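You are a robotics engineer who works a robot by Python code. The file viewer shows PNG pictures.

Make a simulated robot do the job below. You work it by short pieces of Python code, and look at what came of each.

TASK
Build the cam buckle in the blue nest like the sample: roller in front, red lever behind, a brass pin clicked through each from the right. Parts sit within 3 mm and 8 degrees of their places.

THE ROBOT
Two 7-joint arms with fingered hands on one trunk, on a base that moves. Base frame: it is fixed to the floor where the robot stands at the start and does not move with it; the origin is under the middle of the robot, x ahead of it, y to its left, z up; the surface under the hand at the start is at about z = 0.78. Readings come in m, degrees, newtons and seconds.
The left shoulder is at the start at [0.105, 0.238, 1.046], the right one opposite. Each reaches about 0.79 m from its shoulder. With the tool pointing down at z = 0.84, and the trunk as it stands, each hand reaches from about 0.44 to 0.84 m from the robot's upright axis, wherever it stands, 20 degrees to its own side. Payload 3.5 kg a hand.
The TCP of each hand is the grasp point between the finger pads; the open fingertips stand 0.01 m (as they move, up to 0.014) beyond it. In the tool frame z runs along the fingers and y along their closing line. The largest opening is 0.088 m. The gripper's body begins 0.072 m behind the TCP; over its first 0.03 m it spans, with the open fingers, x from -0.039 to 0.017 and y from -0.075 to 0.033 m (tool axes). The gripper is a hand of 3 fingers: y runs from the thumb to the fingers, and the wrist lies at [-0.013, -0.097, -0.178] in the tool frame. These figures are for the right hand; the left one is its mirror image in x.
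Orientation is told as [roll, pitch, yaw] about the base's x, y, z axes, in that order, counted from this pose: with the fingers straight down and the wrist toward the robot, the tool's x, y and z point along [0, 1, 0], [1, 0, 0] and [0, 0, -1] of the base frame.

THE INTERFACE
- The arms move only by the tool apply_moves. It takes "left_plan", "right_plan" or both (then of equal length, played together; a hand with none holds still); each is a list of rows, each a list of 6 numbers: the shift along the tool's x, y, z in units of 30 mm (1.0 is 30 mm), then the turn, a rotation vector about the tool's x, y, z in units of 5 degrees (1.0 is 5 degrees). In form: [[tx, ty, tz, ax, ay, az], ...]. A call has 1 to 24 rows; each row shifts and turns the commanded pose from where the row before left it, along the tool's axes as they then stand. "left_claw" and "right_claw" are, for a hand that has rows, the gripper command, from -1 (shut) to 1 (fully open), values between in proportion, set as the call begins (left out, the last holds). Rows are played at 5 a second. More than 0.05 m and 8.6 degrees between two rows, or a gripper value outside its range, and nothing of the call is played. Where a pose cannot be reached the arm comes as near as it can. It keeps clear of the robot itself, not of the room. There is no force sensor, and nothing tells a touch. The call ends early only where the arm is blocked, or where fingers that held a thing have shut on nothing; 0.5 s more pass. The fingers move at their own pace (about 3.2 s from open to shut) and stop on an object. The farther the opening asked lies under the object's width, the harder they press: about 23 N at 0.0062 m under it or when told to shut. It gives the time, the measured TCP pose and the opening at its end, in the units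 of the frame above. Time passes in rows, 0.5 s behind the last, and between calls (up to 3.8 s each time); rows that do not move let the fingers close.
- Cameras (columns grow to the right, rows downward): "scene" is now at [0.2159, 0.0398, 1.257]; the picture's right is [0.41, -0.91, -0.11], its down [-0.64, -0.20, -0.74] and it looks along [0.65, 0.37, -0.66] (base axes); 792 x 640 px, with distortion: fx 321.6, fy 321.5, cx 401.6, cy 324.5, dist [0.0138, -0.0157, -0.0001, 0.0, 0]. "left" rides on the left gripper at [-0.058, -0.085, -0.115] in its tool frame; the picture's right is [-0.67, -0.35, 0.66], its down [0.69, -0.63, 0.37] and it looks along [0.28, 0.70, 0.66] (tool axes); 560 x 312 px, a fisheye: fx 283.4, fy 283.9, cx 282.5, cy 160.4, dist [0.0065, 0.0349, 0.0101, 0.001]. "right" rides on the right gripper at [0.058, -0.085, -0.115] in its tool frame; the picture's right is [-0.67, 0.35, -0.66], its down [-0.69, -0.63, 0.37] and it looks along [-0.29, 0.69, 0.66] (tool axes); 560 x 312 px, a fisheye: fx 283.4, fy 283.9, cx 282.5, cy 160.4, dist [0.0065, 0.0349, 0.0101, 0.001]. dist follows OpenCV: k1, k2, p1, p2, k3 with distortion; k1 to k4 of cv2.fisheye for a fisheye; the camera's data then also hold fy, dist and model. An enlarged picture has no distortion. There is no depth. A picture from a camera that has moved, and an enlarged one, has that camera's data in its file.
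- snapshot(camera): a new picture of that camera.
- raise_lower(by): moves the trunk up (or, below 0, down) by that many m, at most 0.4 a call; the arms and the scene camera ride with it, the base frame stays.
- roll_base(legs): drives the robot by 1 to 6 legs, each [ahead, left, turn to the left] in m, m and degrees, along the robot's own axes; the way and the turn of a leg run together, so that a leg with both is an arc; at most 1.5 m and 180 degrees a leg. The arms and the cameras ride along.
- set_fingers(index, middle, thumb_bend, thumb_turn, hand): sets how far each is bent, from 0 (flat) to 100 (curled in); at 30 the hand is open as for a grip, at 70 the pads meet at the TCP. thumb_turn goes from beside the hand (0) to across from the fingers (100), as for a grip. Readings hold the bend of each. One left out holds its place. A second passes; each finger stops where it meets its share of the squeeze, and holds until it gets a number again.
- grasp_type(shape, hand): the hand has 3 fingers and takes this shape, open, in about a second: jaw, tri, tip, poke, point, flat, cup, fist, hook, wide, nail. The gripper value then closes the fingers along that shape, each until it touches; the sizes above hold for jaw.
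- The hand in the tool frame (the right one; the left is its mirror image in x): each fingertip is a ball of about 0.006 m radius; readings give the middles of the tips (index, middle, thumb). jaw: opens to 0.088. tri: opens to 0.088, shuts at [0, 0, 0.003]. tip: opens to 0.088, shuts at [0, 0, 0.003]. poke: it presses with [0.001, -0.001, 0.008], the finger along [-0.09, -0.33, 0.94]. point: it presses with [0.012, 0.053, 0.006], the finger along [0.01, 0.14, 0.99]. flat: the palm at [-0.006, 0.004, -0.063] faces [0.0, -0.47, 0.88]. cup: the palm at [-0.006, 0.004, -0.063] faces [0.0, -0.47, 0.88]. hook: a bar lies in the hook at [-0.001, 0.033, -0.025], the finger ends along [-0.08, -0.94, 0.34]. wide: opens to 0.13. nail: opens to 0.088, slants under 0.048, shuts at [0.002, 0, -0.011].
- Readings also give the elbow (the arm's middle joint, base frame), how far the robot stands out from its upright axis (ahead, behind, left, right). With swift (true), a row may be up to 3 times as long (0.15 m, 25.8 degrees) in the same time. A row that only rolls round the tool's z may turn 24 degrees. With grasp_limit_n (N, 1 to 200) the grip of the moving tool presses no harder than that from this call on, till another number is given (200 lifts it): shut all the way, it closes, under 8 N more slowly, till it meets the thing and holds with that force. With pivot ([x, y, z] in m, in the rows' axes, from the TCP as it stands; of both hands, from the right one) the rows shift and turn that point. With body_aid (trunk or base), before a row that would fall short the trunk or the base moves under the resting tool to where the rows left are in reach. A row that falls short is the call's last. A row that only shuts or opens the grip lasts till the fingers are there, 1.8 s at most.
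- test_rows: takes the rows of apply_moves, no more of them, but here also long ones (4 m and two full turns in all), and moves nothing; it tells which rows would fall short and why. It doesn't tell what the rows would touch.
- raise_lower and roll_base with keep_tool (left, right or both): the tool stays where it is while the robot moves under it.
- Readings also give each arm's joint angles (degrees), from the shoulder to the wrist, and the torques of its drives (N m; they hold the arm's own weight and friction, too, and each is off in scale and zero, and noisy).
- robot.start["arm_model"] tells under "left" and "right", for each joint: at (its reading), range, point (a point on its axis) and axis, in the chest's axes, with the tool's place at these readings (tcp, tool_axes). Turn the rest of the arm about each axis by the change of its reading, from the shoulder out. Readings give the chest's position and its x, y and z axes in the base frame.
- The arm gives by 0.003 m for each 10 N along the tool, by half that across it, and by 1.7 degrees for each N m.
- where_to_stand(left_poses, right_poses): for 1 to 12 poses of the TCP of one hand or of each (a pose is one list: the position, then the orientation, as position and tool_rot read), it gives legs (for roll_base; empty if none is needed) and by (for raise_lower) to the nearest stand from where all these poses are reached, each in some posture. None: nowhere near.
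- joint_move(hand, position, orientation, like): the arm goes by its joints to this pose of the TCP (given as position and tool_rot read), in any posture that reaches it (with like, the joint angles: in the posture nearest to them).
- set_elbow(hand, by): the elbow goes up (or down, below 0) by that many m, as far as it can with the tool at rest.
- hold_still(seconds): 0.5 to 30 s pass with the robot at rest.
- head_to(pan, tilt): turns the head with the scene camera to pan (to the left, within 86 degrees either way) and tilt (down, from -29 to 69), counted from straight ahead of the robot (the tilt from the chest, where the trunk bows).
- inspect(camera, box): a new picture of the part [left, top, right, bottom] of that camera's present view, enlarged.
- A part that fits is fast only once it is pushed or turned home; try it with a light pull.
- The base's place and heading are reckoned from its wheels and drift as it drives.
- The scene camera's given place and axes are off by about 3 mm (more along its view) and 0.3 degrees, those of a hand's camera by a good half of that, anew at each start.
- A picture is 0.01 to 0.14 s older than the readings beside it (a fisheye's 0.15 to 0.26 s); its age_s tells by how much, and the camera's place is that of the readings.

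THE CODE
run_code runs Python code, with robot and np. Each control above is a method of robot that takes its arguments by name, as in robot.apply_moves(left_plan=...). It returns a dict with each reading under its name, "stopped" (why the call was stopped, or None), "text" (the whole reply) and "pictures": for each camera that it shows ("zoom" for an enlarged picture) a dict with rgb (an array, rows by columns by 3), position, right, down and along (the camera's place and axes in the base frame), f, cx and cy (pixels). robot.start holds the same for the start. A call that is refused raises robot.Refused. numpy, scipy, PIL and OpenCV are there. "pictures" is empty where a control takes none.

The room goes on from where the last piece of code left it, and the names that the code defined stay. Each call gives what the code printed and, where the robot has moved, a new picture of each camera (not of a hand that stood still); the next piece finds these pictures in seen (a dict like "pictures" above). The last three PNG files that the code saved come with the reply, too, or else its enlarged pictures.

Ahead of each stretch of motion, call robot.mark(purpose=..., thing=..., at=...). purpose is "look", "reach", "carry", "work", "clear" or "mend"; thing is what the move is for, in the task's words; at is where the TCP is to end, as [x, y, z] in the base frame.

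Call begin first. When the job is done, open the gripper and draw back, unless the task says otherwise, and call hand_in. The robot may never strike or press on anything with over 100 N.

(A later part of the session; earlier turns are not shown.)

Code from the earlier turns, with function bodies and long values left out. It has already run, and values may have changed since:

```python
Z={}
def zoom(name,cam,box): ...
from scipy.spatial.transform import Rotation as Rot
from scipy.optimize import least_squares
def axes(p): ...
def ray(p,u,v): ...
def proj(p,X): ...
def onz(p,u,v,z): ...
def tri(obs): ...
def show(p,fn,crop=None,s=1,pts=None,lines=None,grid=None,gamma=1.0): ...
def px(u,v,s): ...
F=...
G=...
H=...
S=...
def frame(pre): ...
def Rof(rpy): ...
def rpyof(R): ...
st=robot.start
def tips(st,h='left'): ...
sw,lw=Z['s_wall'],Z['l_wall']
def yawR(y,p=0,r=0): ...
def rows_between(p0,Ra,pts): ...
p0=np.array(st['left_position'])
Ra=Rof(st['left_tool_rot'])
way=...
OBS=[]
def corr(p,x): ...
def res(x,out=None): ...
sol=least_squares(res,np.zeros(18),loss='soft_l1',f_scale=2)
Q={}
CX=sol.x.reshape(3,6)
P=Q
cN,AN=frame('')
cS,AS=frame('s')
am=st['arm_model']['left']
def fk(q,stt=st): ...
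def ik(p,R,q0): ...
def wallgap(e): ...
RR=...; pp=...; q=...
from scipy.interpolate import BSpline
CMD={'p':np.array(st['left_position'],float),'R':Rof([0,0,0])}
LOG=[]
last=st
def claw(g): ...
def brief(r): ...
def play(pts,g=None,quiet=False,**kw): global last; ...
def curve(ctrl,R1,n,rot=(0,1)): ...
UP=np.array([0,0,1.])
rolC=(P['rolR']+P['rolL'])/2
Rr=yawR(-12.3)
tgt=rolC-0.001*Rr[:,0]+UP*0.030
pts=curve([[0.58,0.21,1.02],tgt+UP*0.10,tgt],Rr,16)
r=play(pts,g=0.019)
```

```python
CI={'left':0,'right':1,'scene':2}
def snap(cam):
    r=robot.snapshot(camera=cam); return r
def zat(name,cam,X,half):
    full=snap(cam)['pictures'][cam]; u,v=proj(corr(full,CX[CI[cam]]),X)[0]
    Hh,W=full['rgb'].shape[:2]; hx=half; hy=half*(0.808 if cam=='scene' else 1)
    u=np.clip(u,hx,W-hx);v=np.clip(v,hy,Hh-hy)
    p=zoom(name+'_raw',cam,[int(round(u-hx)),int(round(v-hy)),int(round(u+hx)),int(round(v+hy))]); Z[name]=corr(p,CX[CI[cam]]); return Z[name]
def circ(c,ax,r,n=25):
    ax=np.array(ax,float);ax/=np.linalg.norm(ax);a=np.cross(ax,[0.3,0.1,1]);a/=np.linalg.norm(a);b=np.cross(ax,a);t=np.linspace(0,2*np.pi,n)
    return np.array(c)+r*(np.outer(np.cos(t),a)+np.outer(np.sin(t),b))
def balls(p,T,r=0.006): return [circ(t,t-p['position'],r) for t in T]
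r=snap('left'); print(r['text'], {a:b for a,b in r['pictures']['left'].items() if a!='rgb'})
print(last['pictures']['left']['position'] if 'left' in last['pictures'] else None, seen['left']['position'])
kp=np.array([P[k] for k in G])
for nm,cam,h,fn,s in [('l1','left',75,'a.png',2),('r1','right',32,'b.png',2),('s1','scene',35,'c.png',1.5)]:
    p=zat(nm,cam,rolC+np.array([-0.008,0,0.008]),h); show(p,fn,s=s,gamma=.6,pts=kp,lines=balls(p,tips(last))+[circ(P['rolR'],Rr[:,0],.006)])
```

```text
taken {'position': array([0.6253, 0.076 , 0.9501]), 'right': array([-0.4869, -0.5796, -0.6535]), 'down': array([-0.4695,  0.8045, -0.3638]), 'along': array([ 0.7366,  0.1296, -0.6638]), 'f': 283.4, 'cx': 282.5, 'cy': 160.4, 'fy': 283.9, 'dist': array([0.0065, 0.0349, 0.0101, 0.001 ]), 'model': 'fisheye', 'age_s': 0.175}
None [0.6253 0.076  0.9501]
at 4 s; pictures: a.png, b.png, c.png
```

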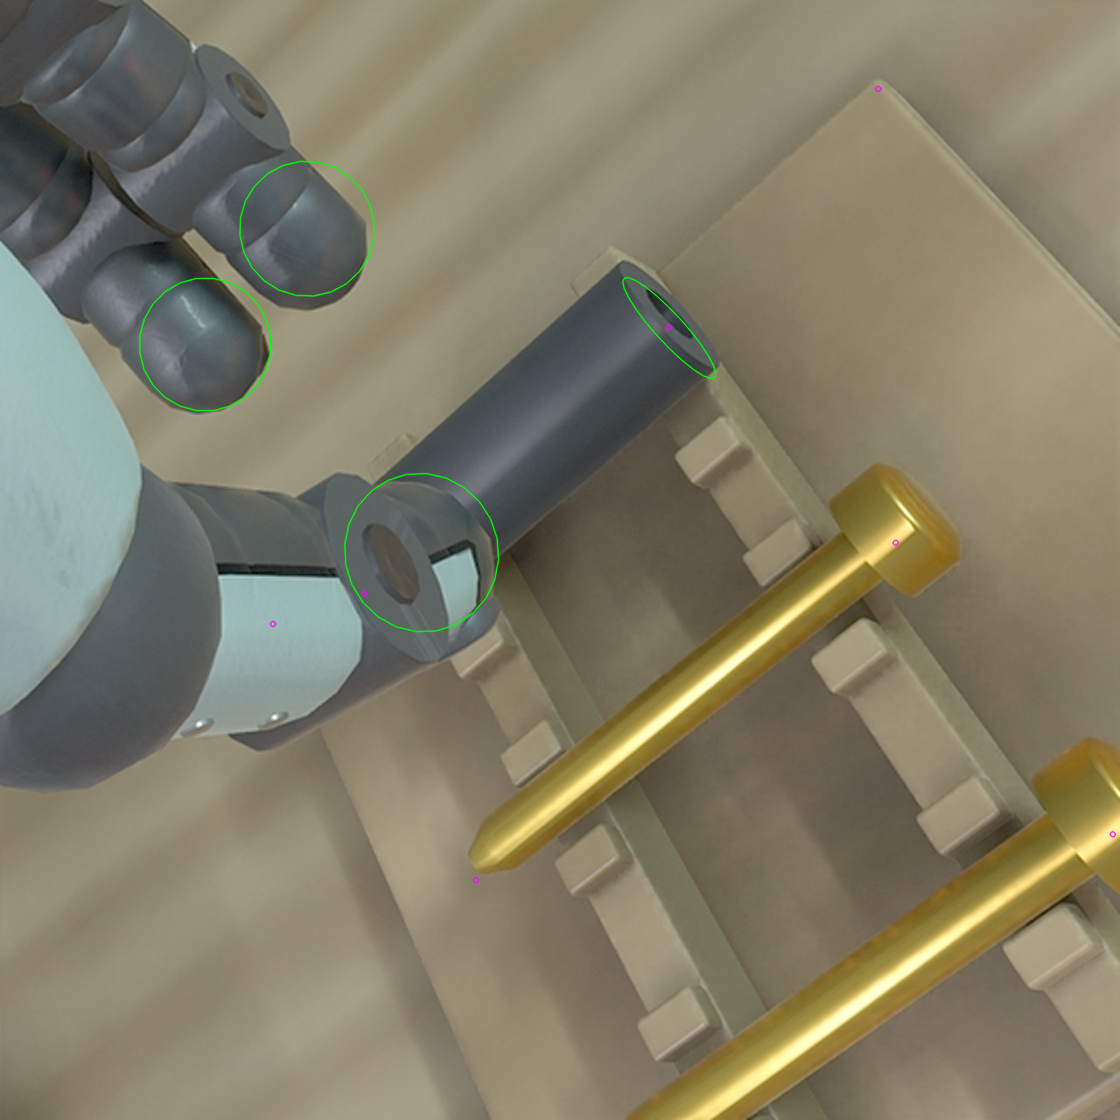

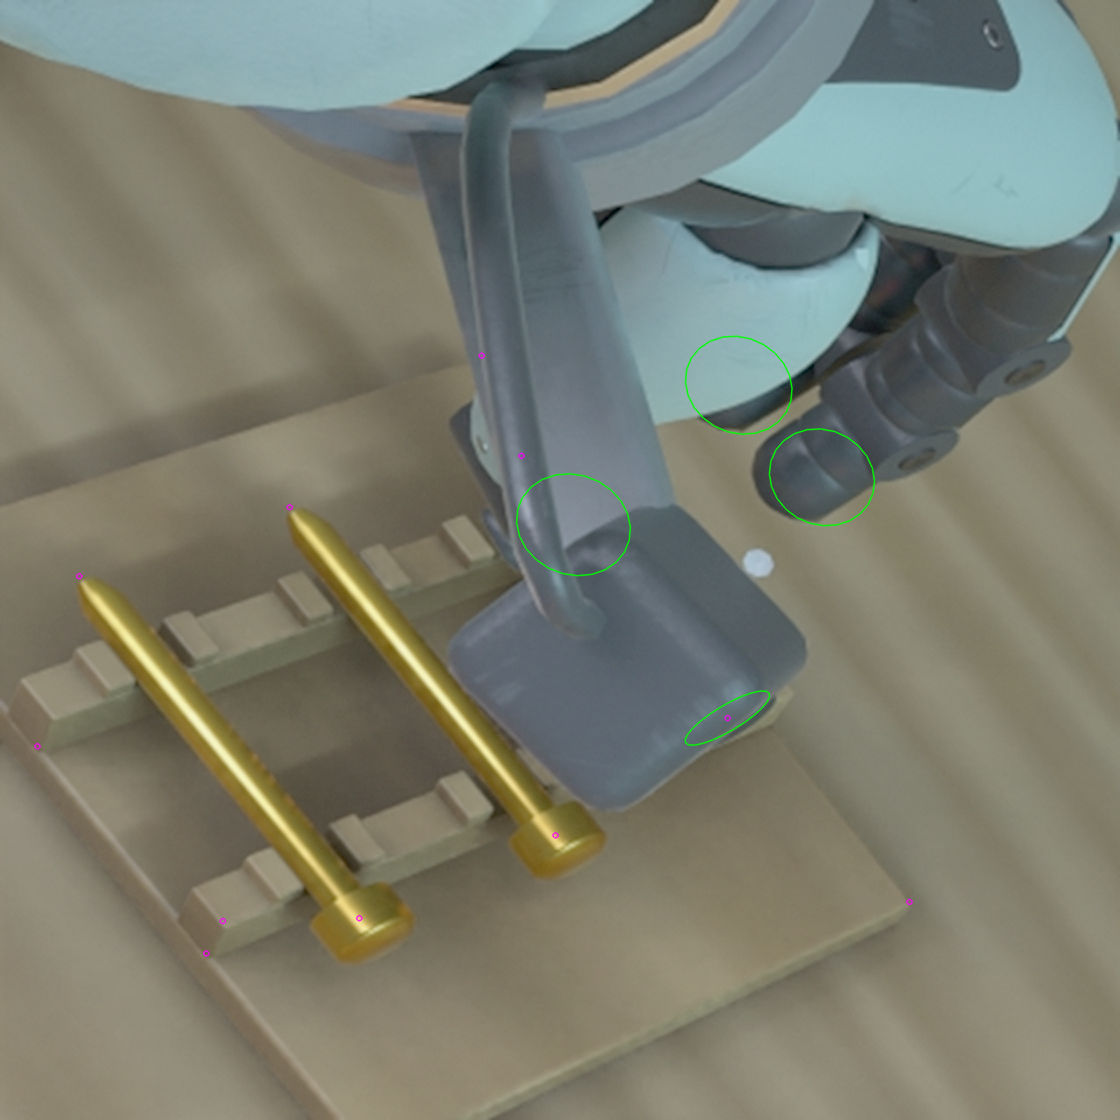

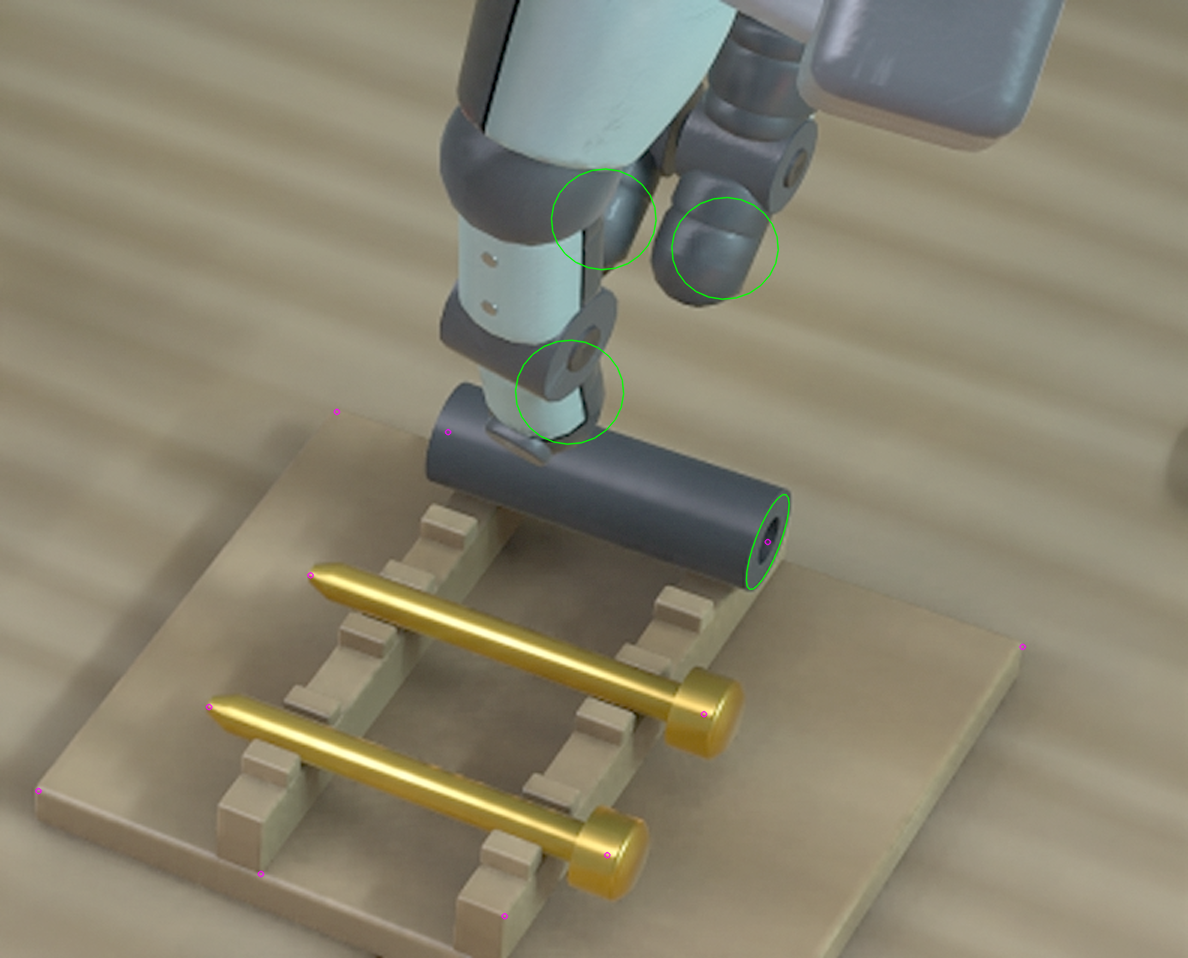

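```python
from scipy.ndimage import map_coordinates, gaussian_filter
def edge_pts(p,pts,nrm,w,sig=1.0,thr=2.0):
    im=gaussian_filter(p['rgb'].astype(float),(sig,sig,0)); ts=np.arange(-w,w+.01,.25); out=[];ok=[]
    for a,n in zip(pts,nrm):
        xy=a+np.outer(ts,n); pr=np.stack([map_coordinates(im[...,c],[xy[:,1],xy[:,0]],order=3,prefilter=False,mode='nearest') for c in range(3)],1)
        g=np.linalg.norm(np.gradient(pr,axis=0),axis=1)*4; i=np.argmax(g); out.append(xy[i]); ok.append(g[i]>thr and 0<i<len(ts)-1)
    return np.array(out),np.array(ok)
def fit_ball(p,u,v,rad,a0,a1,w=5,dist=None):
    for it in range(2):
        an=np.radians(np.linspace(a0,a1,40)); n=np.c_[np.cos(an),np.sin(an)]
        if it==0: base=np.array([u,v])+rad*n
        else:
            q=proj(p,circ(o+d,d,np.tan(x[2]/1000),200)); aa=np.arctan2(*(q-[u,v]).T[::-1]); base=np.array([q[np.argmin(np.abs(np.angle(np.exp(1j*(aa-t)))))] for t in an])
        E,ok=edge_pts(p,base,n,w if it==0 else max(2,w/2)); D=np.array([ray(p,*e)[1] for e in E[ok]])
        f=lambda x:(np.arccos(np.clip(D@ray(p,x[0],x[1])[1],-1,1))*1000-x[2])*p['f']/1000
        x=least_squares(f,[u,v,rad/p['f']*1000],loss='soft_l1',f_scale=.5).x; u,v=x[:2]; o,d=ray(p,u,v)
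    print('ball',np.round([u,v],1),'n',ok.sum(),'rms',np.std(f(x)).round(2),'r mm',None if dist is None else round(x[2]*np.linalg.norm(dist-o),2))
    return u,v
T0=tips(st);T1=tips(last);E1=last
B=[]
for nm,ep,i,uv,s,rad,a0,a1,w in [('l_tips',0,0,(670,432),1.6,92,-40,120,6),('l_tips',0,1,(527,590),1.6,92,-40,130,6),('s_lf',0,0,(550,508),1,57,0,150,6),('s_lf',0,1,(436,499),1,57,60,170,6),
   ('l1_raw',1,0,(305,248),2,63,-45,135,4),('l1_raw',1,1,(206,353),2,62,-45,135,4),('r1_raw',1,0,(801,474),2,48,60,230,4),('s1_raw',1,0,(701,258),1.5,50,25,195,4)]:
    p=Z[nm];u,v=fit_ball(p,*px(*uv,s),rad/s,a0,a1,w,dist=(T0,T1)[ep][i]);B.append((nm,ep,i,u,v))
show(Z['l1'],'a.png',s=2,gamma=.6,grid=50)
p=zoom('l1b_raw','left',[350,160,470,280]); show(p,'b.png',s=2,gamma=.6,grid=50)
```

```text
ball [417.9 269.7] n 40 rms 0.76 r mm 5.54
ball [327.8 367.6] n 40 rms 0.63 r mm 5.79
ball [543.3 502.6] n 40 rms 0.62 r mm 5.85
ball [434.1 495.8] n 40 rms 0.35 r mm 5.73
ball [151.1 122.7] n 40 rms 0.39 r mm 5.58
ball [ 99.8 173.5] n 34 rms 0.6 r mm 5.78
ball [400.8 236.9] n 40 rms 0.2 r mm 5.73
ball [467. 172.] n 40 rms 0.35 r mm 5.72
at 4 s; pictures: a.png, b.png
```

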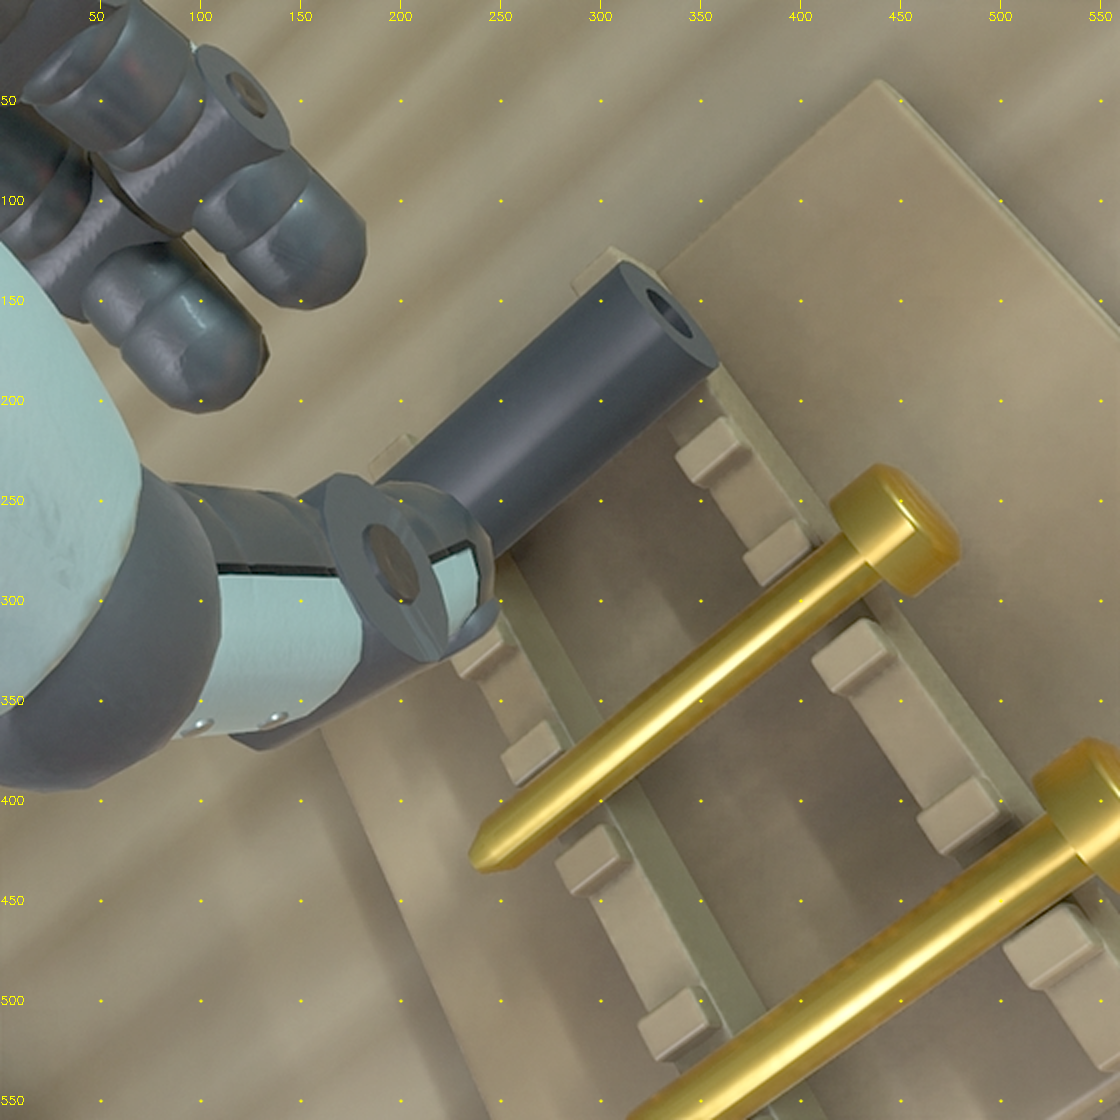

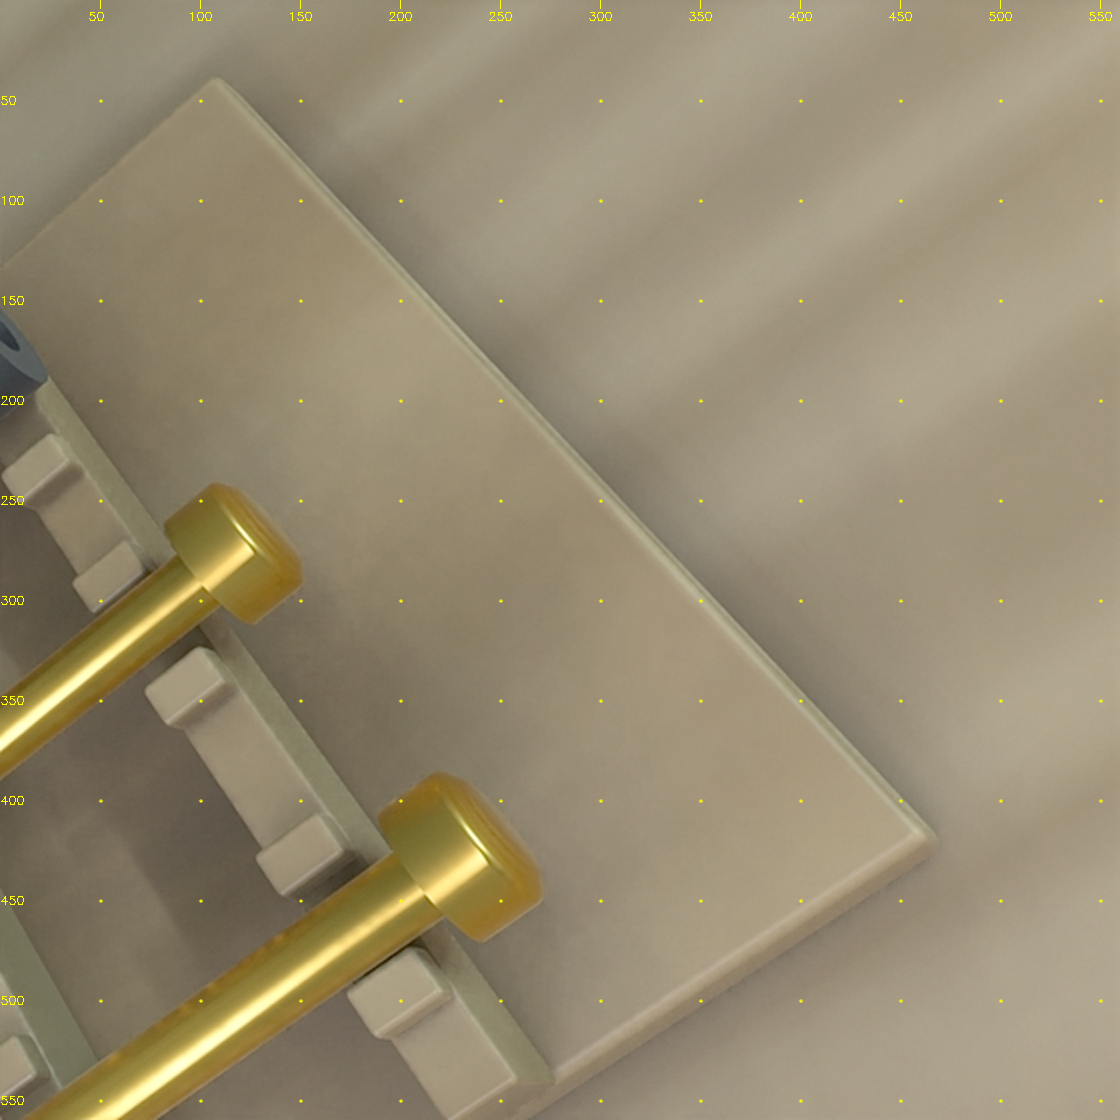

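```python
from scipy.sparse import lil_matrix
O=[]
for k,ob in OBS:
    for cam,(p,u,v) in zip(('left','right','scene'),ob): O.append((k,cam,0,p,u,v,0.2 if k not in('bBL','bBR','bFL','bFRb','nFL','rolL','boreL') else 0.5))
def add(nm,cam,ep,s,d,sig=0.2):
    for k,uv in d.items(): O.append((k,cam,ep,Z[nm],*px(*uv,s),sig))
add('l1_raw','left',1,2,{'rolR':(670,313),'head2':(895,530),'tip2':(476,864),'bBR':(876,82)})
add('l1b_raw','left',1,2,{'head1':(461,857),'bFR':(916,830),'railRr':(555,1079),'railRt':(517,1075)})
add('r1_raw','right',1,2,{'tip1':(81,581),'tip2':(291,511),'head1':(362,923),'head2':(558,839),'bBR':(912,906),'railRr':(208,957),'railRt':(224,926)})
add('s1_raw','scene',1,1.5,{'tip1':(208,706),'tip2':(309,575),'head1':(609,853),'head2':(706,713),'rolR':(769,541),'bBR':(1023,646),'bFL':(37,791),'railRt':(505,915)})
EP={0:st,1:E1}
for nm,ep,i,u,v in B: O.append((f'ball{ep}_{i}',{'l':'left','r':'right','s':'scene'}[nm[0]],ep,Z[nm],u,v,0.2))
def bundle():
    global CX,VN
    keys=sorted({o[0] for o in O}); views=sorted({(o[1],o[2]) for o in O}); ki={k:i for i,k in enumerate(keys)}; vi={k:i for i,k in enumerate(views)}
    X0=np.array([P[k] if k in P else tips(EP[int(k[4:].split('_')[0])])[int(k[-1])] for k in keys])
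    kI=np.array([ki[o[0]] for o in O]);vI=np.array([vi[(o[1],o[2])] for o in O]);cI=np.array([CI[o[1]] for o in O]);sg=np.array([o[6] for o in O])
    A=np.array([axes(o[3]) for o in O]);pos=np.array([o[3]['position'] for o in O]);dc=np.array([axes(o[3]).T@ray(o[3],o[4],o[5])[1] for o in O])
    piv=np.array([EP[e][c+'_position'] if c!='scene' else [o[3]['position'] for o in O if (o[1],o[2])==(c,e)][0] for c,e in views])
    nv=len(views)
    def f(x):
        cx=x[:18].reshape(3,6);vn=x[18:18+6*nv].reshape(-1,6);X=X0+x[18+6*nv:].reshape(-1,3)/1000
        o=pos+np.einsum('nij,nj->ni',A,cx[cI,:3]/1000); d=np.einsum('nij,nj->ni',A,Rot.from_rotvec(np.radians(cx[cI,3:])).apply(dc))
        Rv=Rot.from_rotvec(np.radians(vn[vI,3:])); o=piv[vI]+Rv.apply(o-piv[vI])+vn[vI,:3]/1000; d=Rv.apply(d)
        r=[(np.cross(d,X[kI]-o)*1000/sg[:,None]).ravel(),x[:18]/np.array([1.3,1.3,2,.15,.15,.15]*2+[2.2,2.2,4,.25,.25,.25]),(vn/np.array([.3,.3,.3,.08,.08,.08])).ravel()]
        for k in keys:
            if k.startswith('ball'):
                e=int(k[4:].split('_')[0]);j=vi[('left',e)];t=tips(EP[e])[int(k[-1])];t=piv[j]+Rot.from_rotvec(np.radians(vn[j,3:])).apply(t-piv[j])+vn[j,:3]/1000
                r.append((X[ki[k]]-t)*1000/.5)
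        for D in (F,S):
            z=np.array([X[ki[k],2] for k in list(D)[:8]]); r.append((z-z.mean())*1000/.2)
        return np.concatenate(r)
    s=least_squares(f,np.zeros(18+6*nv+3*len(keys)),loss='soft_l1',f_scale=2); x=s.x
    CX=x[:18].reshape(3,6);VN={v:(x[18+6*i:24+6*i],piv[i]) for v,i in vi.items()};X=X0+x[18+6*nv:].reshape(-1,3)/1000
    print('cost',s.cost,len(O));print(CX.round(2)); 
    for v in views: print(v,VN[v][0].round(2))
    print('mean shift',((X-X0)*1000).mean(0))
    for k in keys:P[k]=X[ki[k]]
bundle()
for k in ['rolR','rolL','head1','head2','tip1','tip2','bFRb','railRt','nFR','nFL','tailL','tailR','boreR']: print(k,P[k])
for k in P:
    if k.startswith('ball'):
        e=EP[int(k[4])]; print(k,((P[k]-e['left_position'])@Rof(e['left_tool_rot'])*1000).round(1),e['left_fingertips'][int(k[-1])])
cN,AN=frame(''); print('nest',cN,np.degrees(np.arctan2(AN[1,0],AN[0,0])))
```

```text
cost 49.2733424774297 187
[[ 0.75 -1.31 -3.41  0.02 -0.02 -0.  ]
 [ 0.5   0.6   0.51 -0.03  0.04  0.13]
 [ 0.35 -0.91  0.02 -0.4  -0.11  0.14]]
('left', 0) [ 0.03 -0.01 -0.04  0.03 -0.01  0.02]
('left', 1) [-0.04  0.05  0.03 -0.02  0.   -0.  ]
('right', 0) [-0.07 -0.12  0.03 -0.02  0.   -0.03]
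('right', 1) [ 0.07  0.08 -0.03  0.03 -0.01  0.  ]
('scene', 0) [ 0.03 -0.01  0.05 -0.01  0.02  0.01]
('scene', 1) [-0.02  0.01 -0.04  0.01  0.02 -0.  ]
mean shift [ 0.2361 -1.9376  0.4699]
rolR [0.718  0.0917 0.8034]
rolL [0.7267 0.1317 0.8034]
head1 [0.665  0.0989 0.7997]
head2 [0.6908 0.0934 0.7997]
tip1 [0.6754 0.1476 0.7994]
tip2 [0.7013 0.1421 0.7991]
bFRb [0.6499 0.0786 0.7809]
railRt [0.6551 0.108  0.7966]
nFR [0.5635 0.2575 0.7824]
nFL [0.5758 0.3156 0.7822]
tailL [0.7542 0.262  0.7843]
tailR [0.7616 0.2289 0.7844]
boreR [0.7266 0.2173 0.7889]
ball0_0 [-4.5 48.8  1.4] [-0.0045, 0.0487, 0.0012]
ball0_1 [ 9.9 49.5  2.7] [0.0091, 0.0496, 0.0033]
ball1_0 [-4.8 15.8  3.1] [-0.005, 0.0162, 0.0025]
ball1_1 [ 9.2 15.4  2.8] [0.0096, 0.0151, 0.0029]
nest [0.6108 0.2758 0.8353] -12.334610509980068
at 4 s; pictures: none, as the robot has not moved
```

```python
rolC=(P['rolR']+P['rolL'])/2
CMD['p']=np.array(last['left_position'],float)
tgt=rolC-0.001*Rr[:,0]+UP*0.003
r=play(curve([tgt+UP*0.015,tgt],Rr,5))
kp=np.array([P[k] for k in G])
for nm,cam,h,fn,s in [('l2','left',60,'a.png',2),('s2','scene',35,'c.png',1.5)]:
    p=zat(nm,cam,rolC+np.array([-0.004,0,0.002]),h); show(p,fn,s=s,gamma=.6,pts=kp,lines=balls(p,tips(last),.0058)+[circ(P['rolR'],Rr[:,0],.006)])
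```

```text
stopped None t 5.8 pos [0.723, 0.1114, 0.8048] rot [0.1, 0.2, -12.2] gap 0.0189 bend [61.0, 62.0, 62.0, 100.0]
 cmd [0.7221 0.1107 0.8064] [  0.    0.  -12.3] err mm [ 0.9  0.7 -1.6]
 tips [[-0.005, 0.0162, 0.0025], [0.0096, 0.0151, 0.0029], [0.0, -0.0153, 0.0031]] elbow [0.3874, 0.2997, 0.9491] wall 0.236
 q [77.5, 31.0, -40.8, 64.1, 65.1, -79.6, 50.2] tau [13.45, 4.13, 6.18, 2.6, -0.17, 0.31, 0.01] chest [0.054, 0.0023, 1.0511] base [0.0028, -0.0008, -0.1]
at 6 s; pictures: scene, left, a.png, c.png
```

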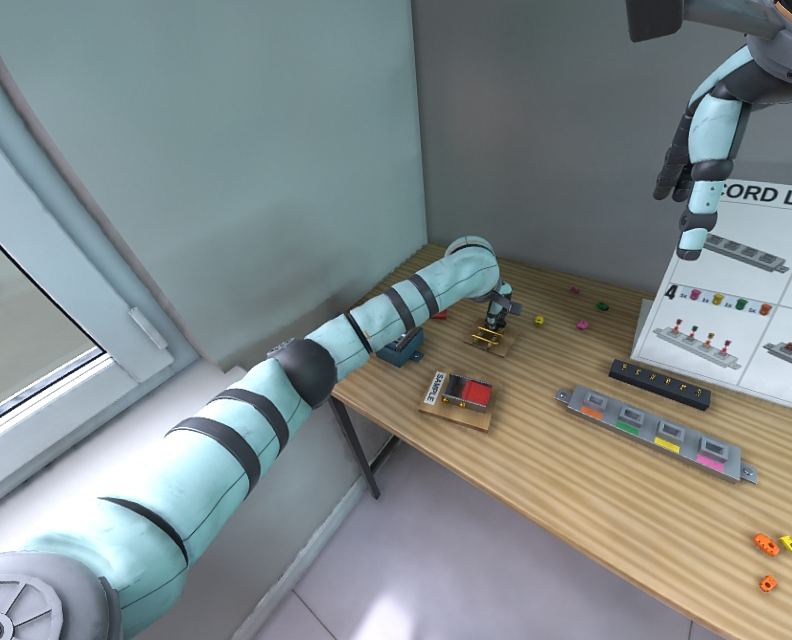

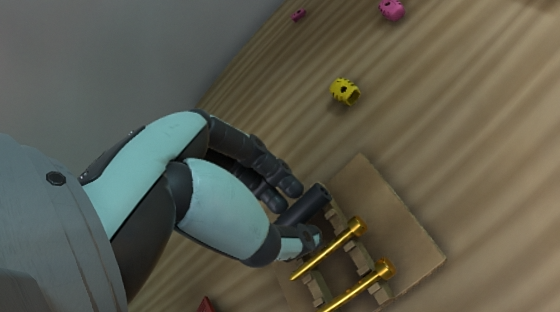

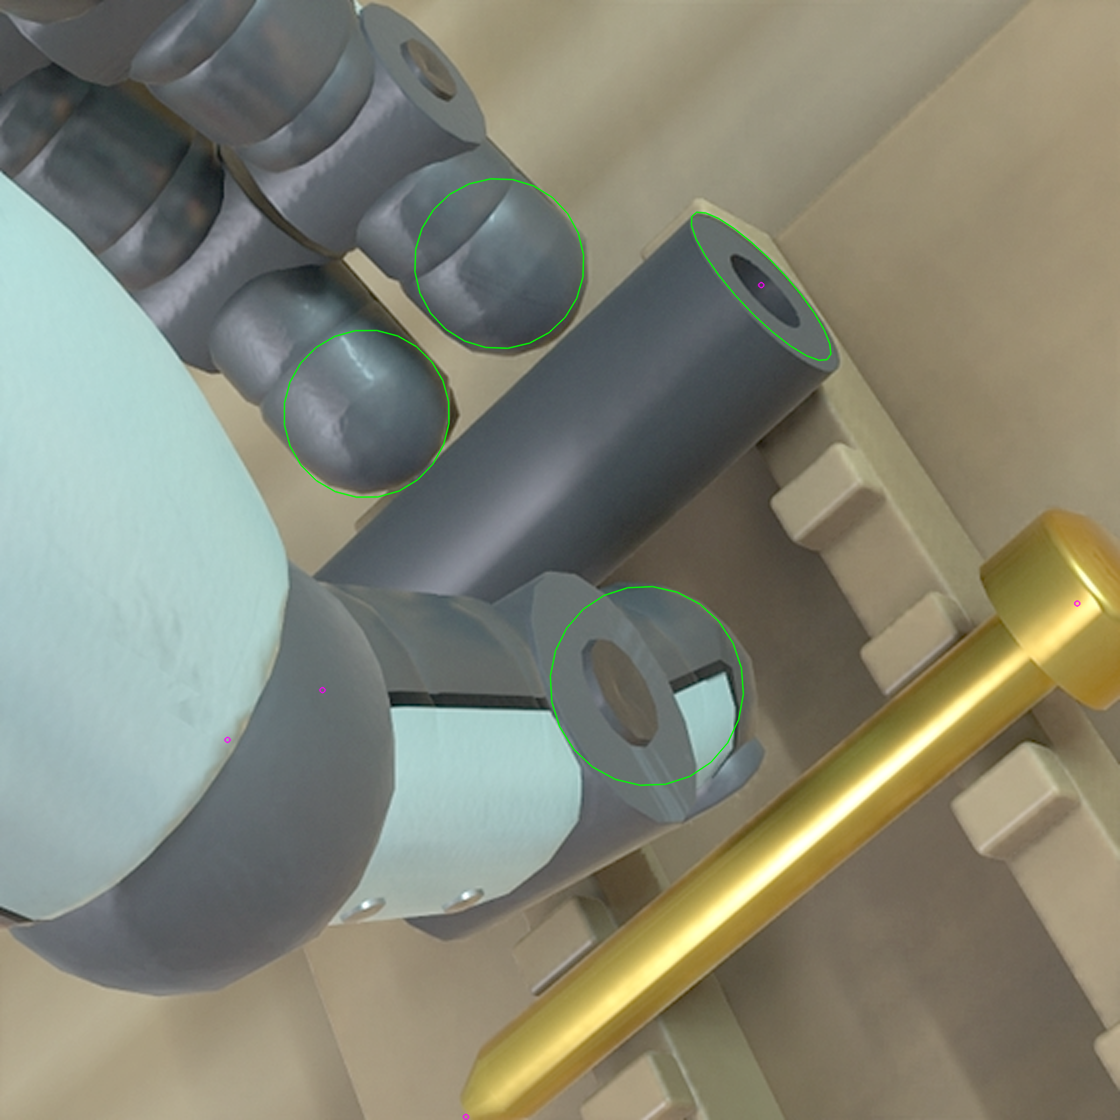

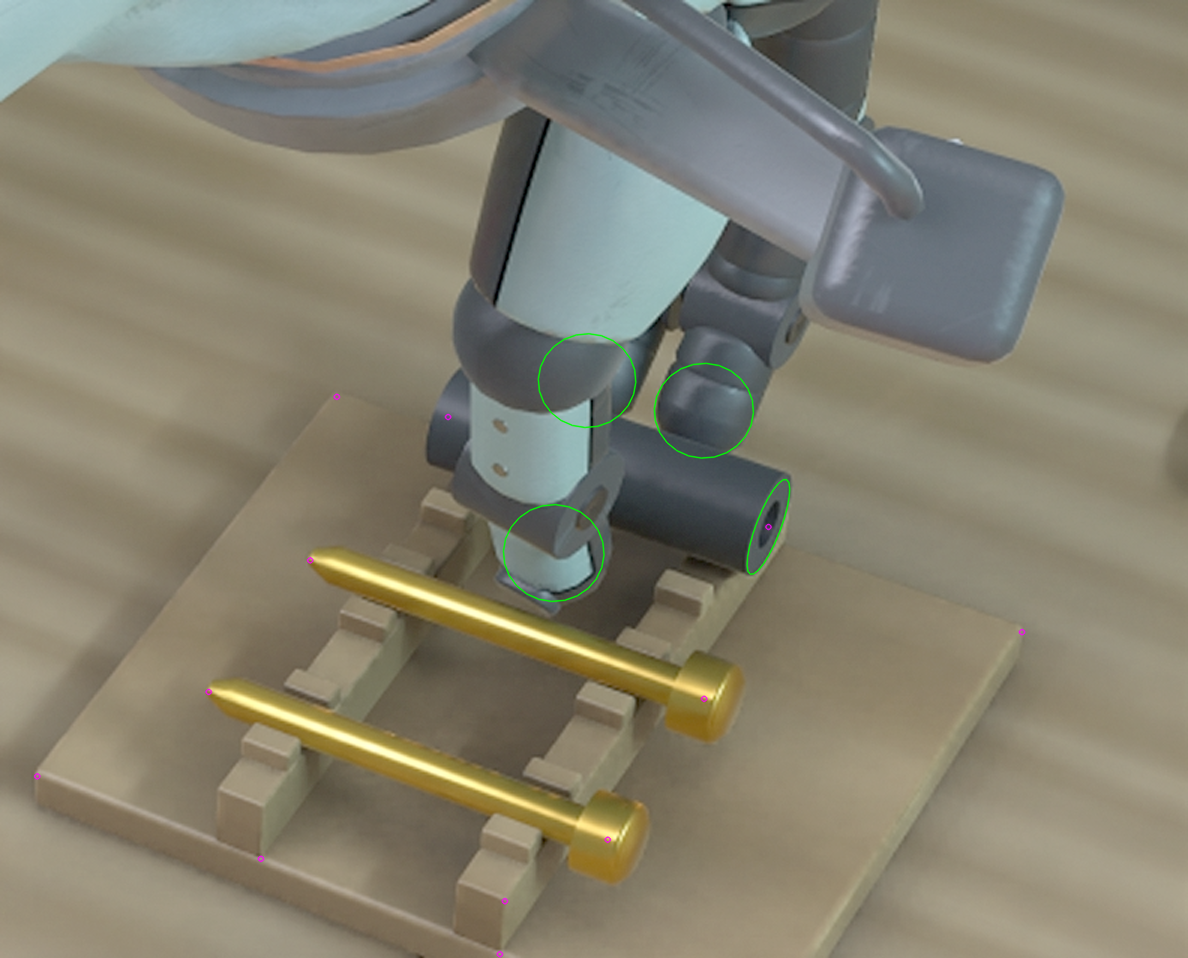

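```python
N2={'rimFR':((853,661),(381,733),(497,693)),'rimFRi':((825,622),(437,722),(527,661)),'rimFL':((429,908),(141,463),(191,549)),
'crFL':((447,793),(257,486),(279,511)),'crBL':((400,694),(384,474),(344,448)),'barFL':((170,369),(770,393),(548,174)),'barBL':((150,332),(806,389),(574,150)),
'lcFL':((343,668),(448,459),(364,411)),'lwF':((312,908),(79,361),(128,458))}
for k,(l,r_,s) in N2.items():
    X,e=tri([(corr(Z['l_nest2'],CX[0]),*px(*l,2)),(corr(Z['r_nest2'],CX[1]),*px(*r_,2)),(corr(Z['s_nest2'],CX[2]),*px(*s,1.5))]); print(k,((X-cN)@AN*1000).round(1),e)
for k in F: print(k,((P[k]-cN)@AN*1000).round(1))
```

```text
rimFR [-43.  -25.1 -15.3] [0.19, 0.05, 0.17]
rimFRi [-36.7 -24.6 -15.9] [0.6, 0.24, 0.4]
rimFL [-42.9  23.5 -15.5] [0.1, 0.01, 0.09]
crFL [-34.4  15.5 -12. ] [0.15, 0.16, 0.15]
crBL [-21.1  15.4 -12.2] [0.12, 0.14, 0.18]
barFL [29.8 20.6 -8. ] [0.26, 0.13, 0.24]
barBL [34.9 20.3 -7.4] [0.25, 0.31, 0.45]
lcFL [-11.7  20.3 -16.4] [0.06, 0.18, 0.13]
lwF [-42.7  31.5  -3.6] [0.19, 0.12, 0.11]
RFi [-36.1 -21.2  -0. ]
RFo [-36.2 -23.8  -0. ]
RBi [ 36.3 -21.3   0.1]
RBo [ 36.  -23.8  -0. ]
LFo [-36.2  23.8  -0. ]
LFi [-36.2  21.2  -0. ]
LBo [36.3 23.9  0. ]
LBi [36.  21.2  0. ]
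hRF [-27.5 -24.2  -9.2]
hRB [  0.5 -23.9  -9.5]
hLF [-27.4  21.1  -9.7]
hLB [ 0.7 21.2 -9.5]
nFR [-42.3 -28.  -52.9]
nFL [-42.7  31.4 -53.2]
screw [ -1.3 -40.4 -47.1]
at 6 s; pictures: none, as the robot has not moved
```

```python
tgt=CMD['p']+np.array([-0.0005,0,0.0025])
r=play(curve([tgt],Rr,1))
```

```text
stopped None t 6.3 pos [0.7225, 0.1109, 0.8077] rot [0.0, 0.2, -12.2] gap 0.0189 bend [61.0, 62.0, 62.0, 100.0]
 cmd [0.7216 0.1107 0.8089] [  0.    0.  -12.3] err mm [ 0.9  0.2 -1.2]
 tips [[-0.005, 0.0162, 0.0025], [0.0096, 0.0151, 0.0029], [0.0, -0.0153, 0.0031]] elbow [0.3871, 0.3026, 0.9482] wall 0.233
 q [77.5, 31.2, -40.7, 64.7, 65.3, -80.0, 50.5] tau [13.43, 4.86, 6.18, 2.76, -0.13, 0.28, 0.01] chest [0.0539, 0.0022, 1.0512] base [0.0028, -0.0008, -0.1]
at 6 s; pictures: scene
```

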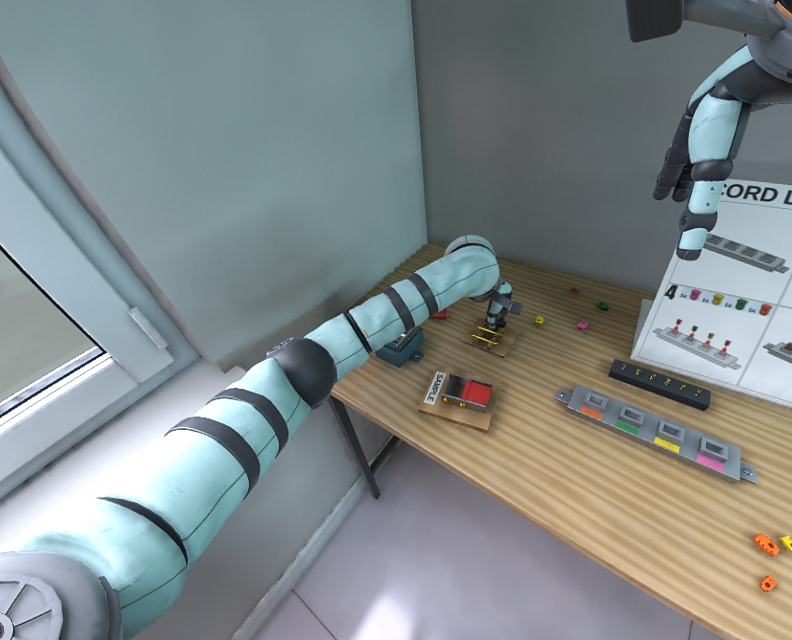

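```python
def hold(n=1): return [(CMD['p'].copy(),CMD['R'].copy())]*n
r=play(hold(1),g=0,grasp_limit_n=7)
for nm,cam,h,fn,s in [('l3','left',60,'a.png',2),('s3','scene',35,'c.png',1.5)]:
    p=zat(nm,cam,rolC+np.array([-0.004,0,0.002]),h); show(p,fn,s=s,gamma=.6,pts=kp,lines=balls(p,tips(last),.0058)+[circ(P['rolR'],Rr[:,0],.006)])
```

```text
stopped None t 7.6 pos [0.7229, 0.1107, 0.8082] rot [0.0, 0.2, -12.2] gap 0.0075 bend [67.0, 67.0, 66.0, 100.0]
 cmd [0.7216 0.1107 0.8089] [  0.    0.  -12.3] err mm [ 1.3 -0.  -0.7]
 tips [[-0.0046, 0.01, 0.0028], [0.0093, 0.0095, 0.0026], [-0.0001, -0.0102, 0.0015]] elbow [0.3893, 0.2995, 0.9517] wall 0.235
 q [77.6, 31.1, -40.7, 64.4, 65.3, -80.0, 50.4] tau [13.26, 4.39, 5.79, 2.27, -0.21, 0.29, -0.01] chest [0.0537, 0.0022, 1.0512] base [0.0028, -0.0008, -0.1]
at 8 s; pictures: scene, left, a.png, c.png
```

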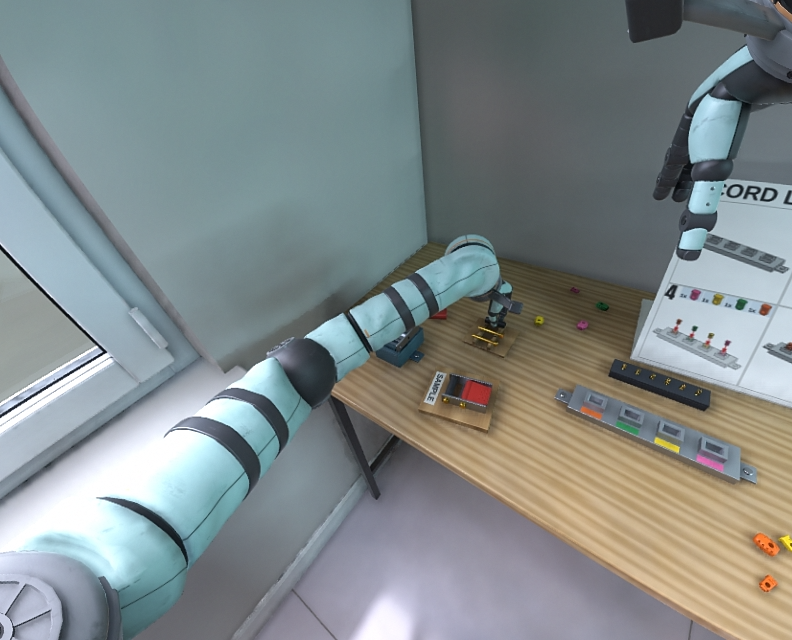

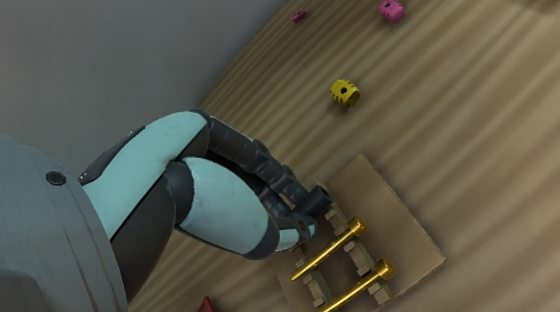

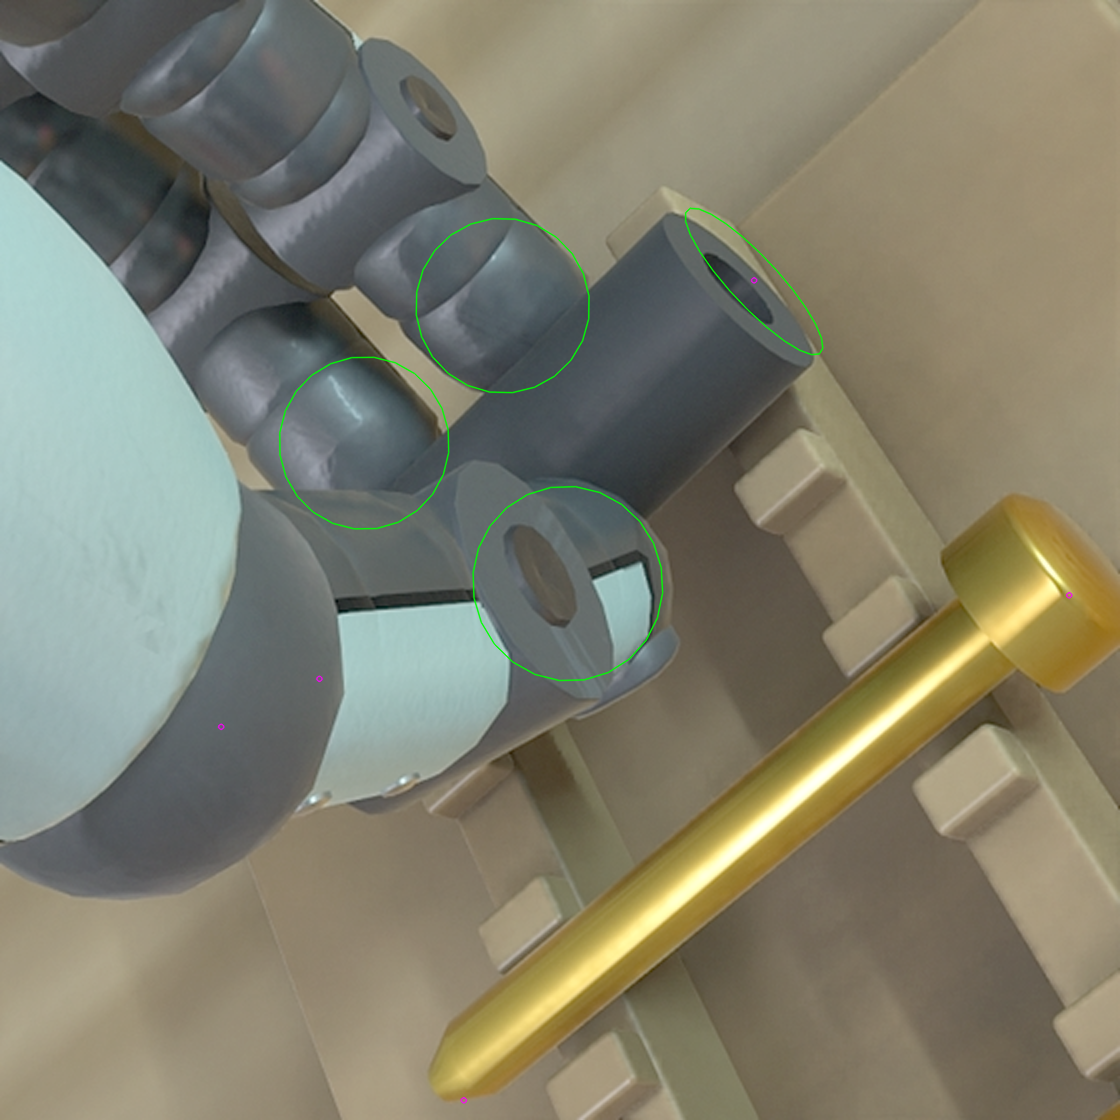

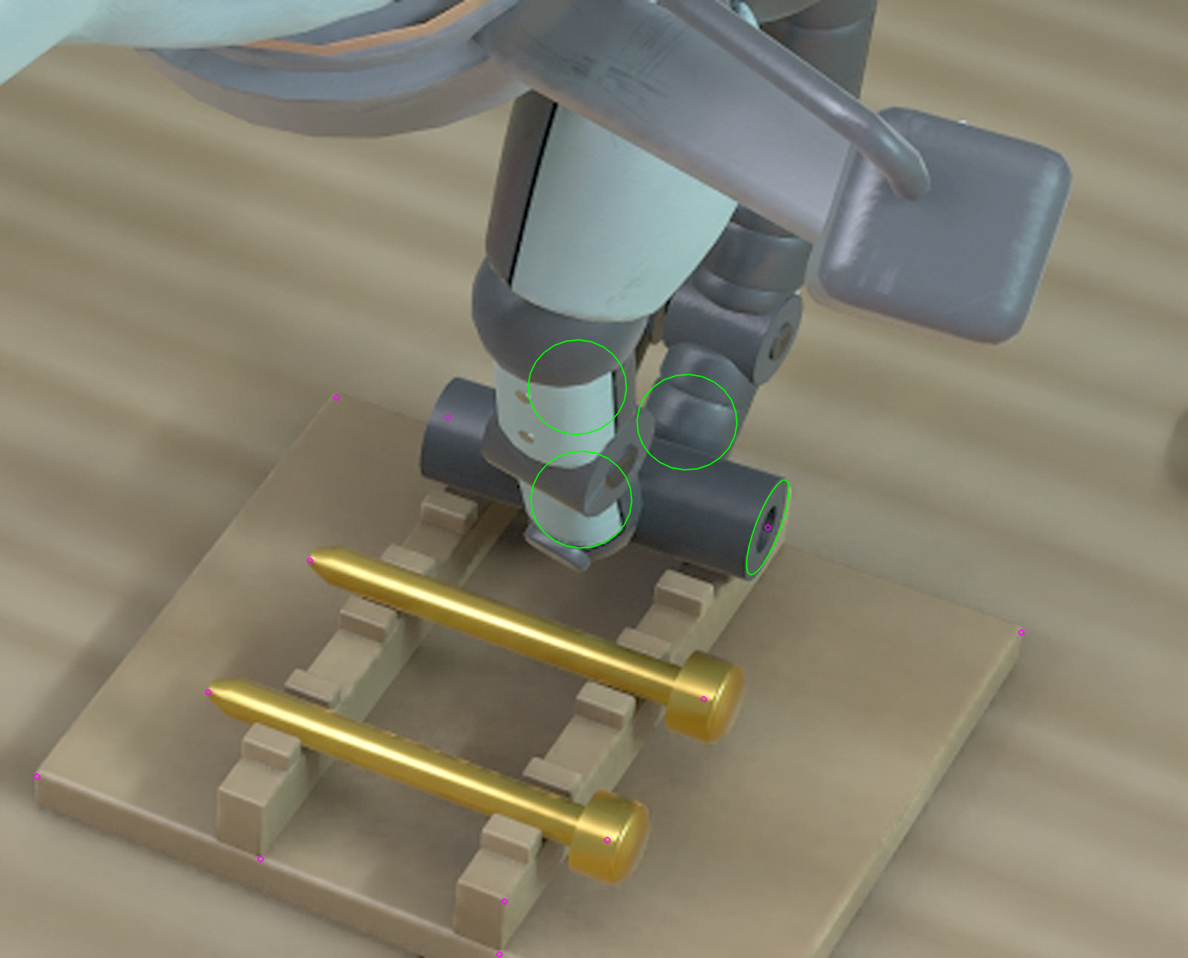

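```python
def N(u,v,w): return cN+AN@np.array([u,v,w])/1000
robot.mark(purpose='carry',thing='roller',at=[float(x) for x in N(-27.5,-1,-5)])
r=play(curve([CMD['p']+UP*0.022],Rr,4))
for nm,cam,h,fn,s in [('l4','left',60,'a.png',2),('s4','scene',35,'c.png',1.5)]:
    p=zat(nm,cam,rolC+np.array([-0.004,0,0.024]),h); show(p,fn,s=s,gamma=.6,pts=kp,lines=balls(p,tips(last),.0058))
```

```text
stopped None t 8.7 pos [0.7236, 0.1113, 0.8281] rot [0.0, 0.2, -12.2] gap 0.007 bend [67.0, 67.0, 67.0, 100.0]
 cmd [0.7216 0.1107 0.8309] [  0.    0.  -12.3] err mm [ 2.   0.6 -2.8]
 tips [[-0.0035, 0.0099, 0.003], [0.0094, 0.0088, 0.0029], [-0.0001, -0.0102, 0.0015]] elbow [0.3925, 0.302, 0.9601] wall 0.232
 q [79.2, 31.8, -39.8, 65.4, 67.3, -83.1, 51.4] tau [14.0, 4.88, 6.21, 2.85, -0.16, 0.29, 0.04] chest [0.054, 0.0022, 1.0511] base [0.0028, -0.0008, -0.1]
at 9 s; pictures: scene, left, a.png, c.png
```

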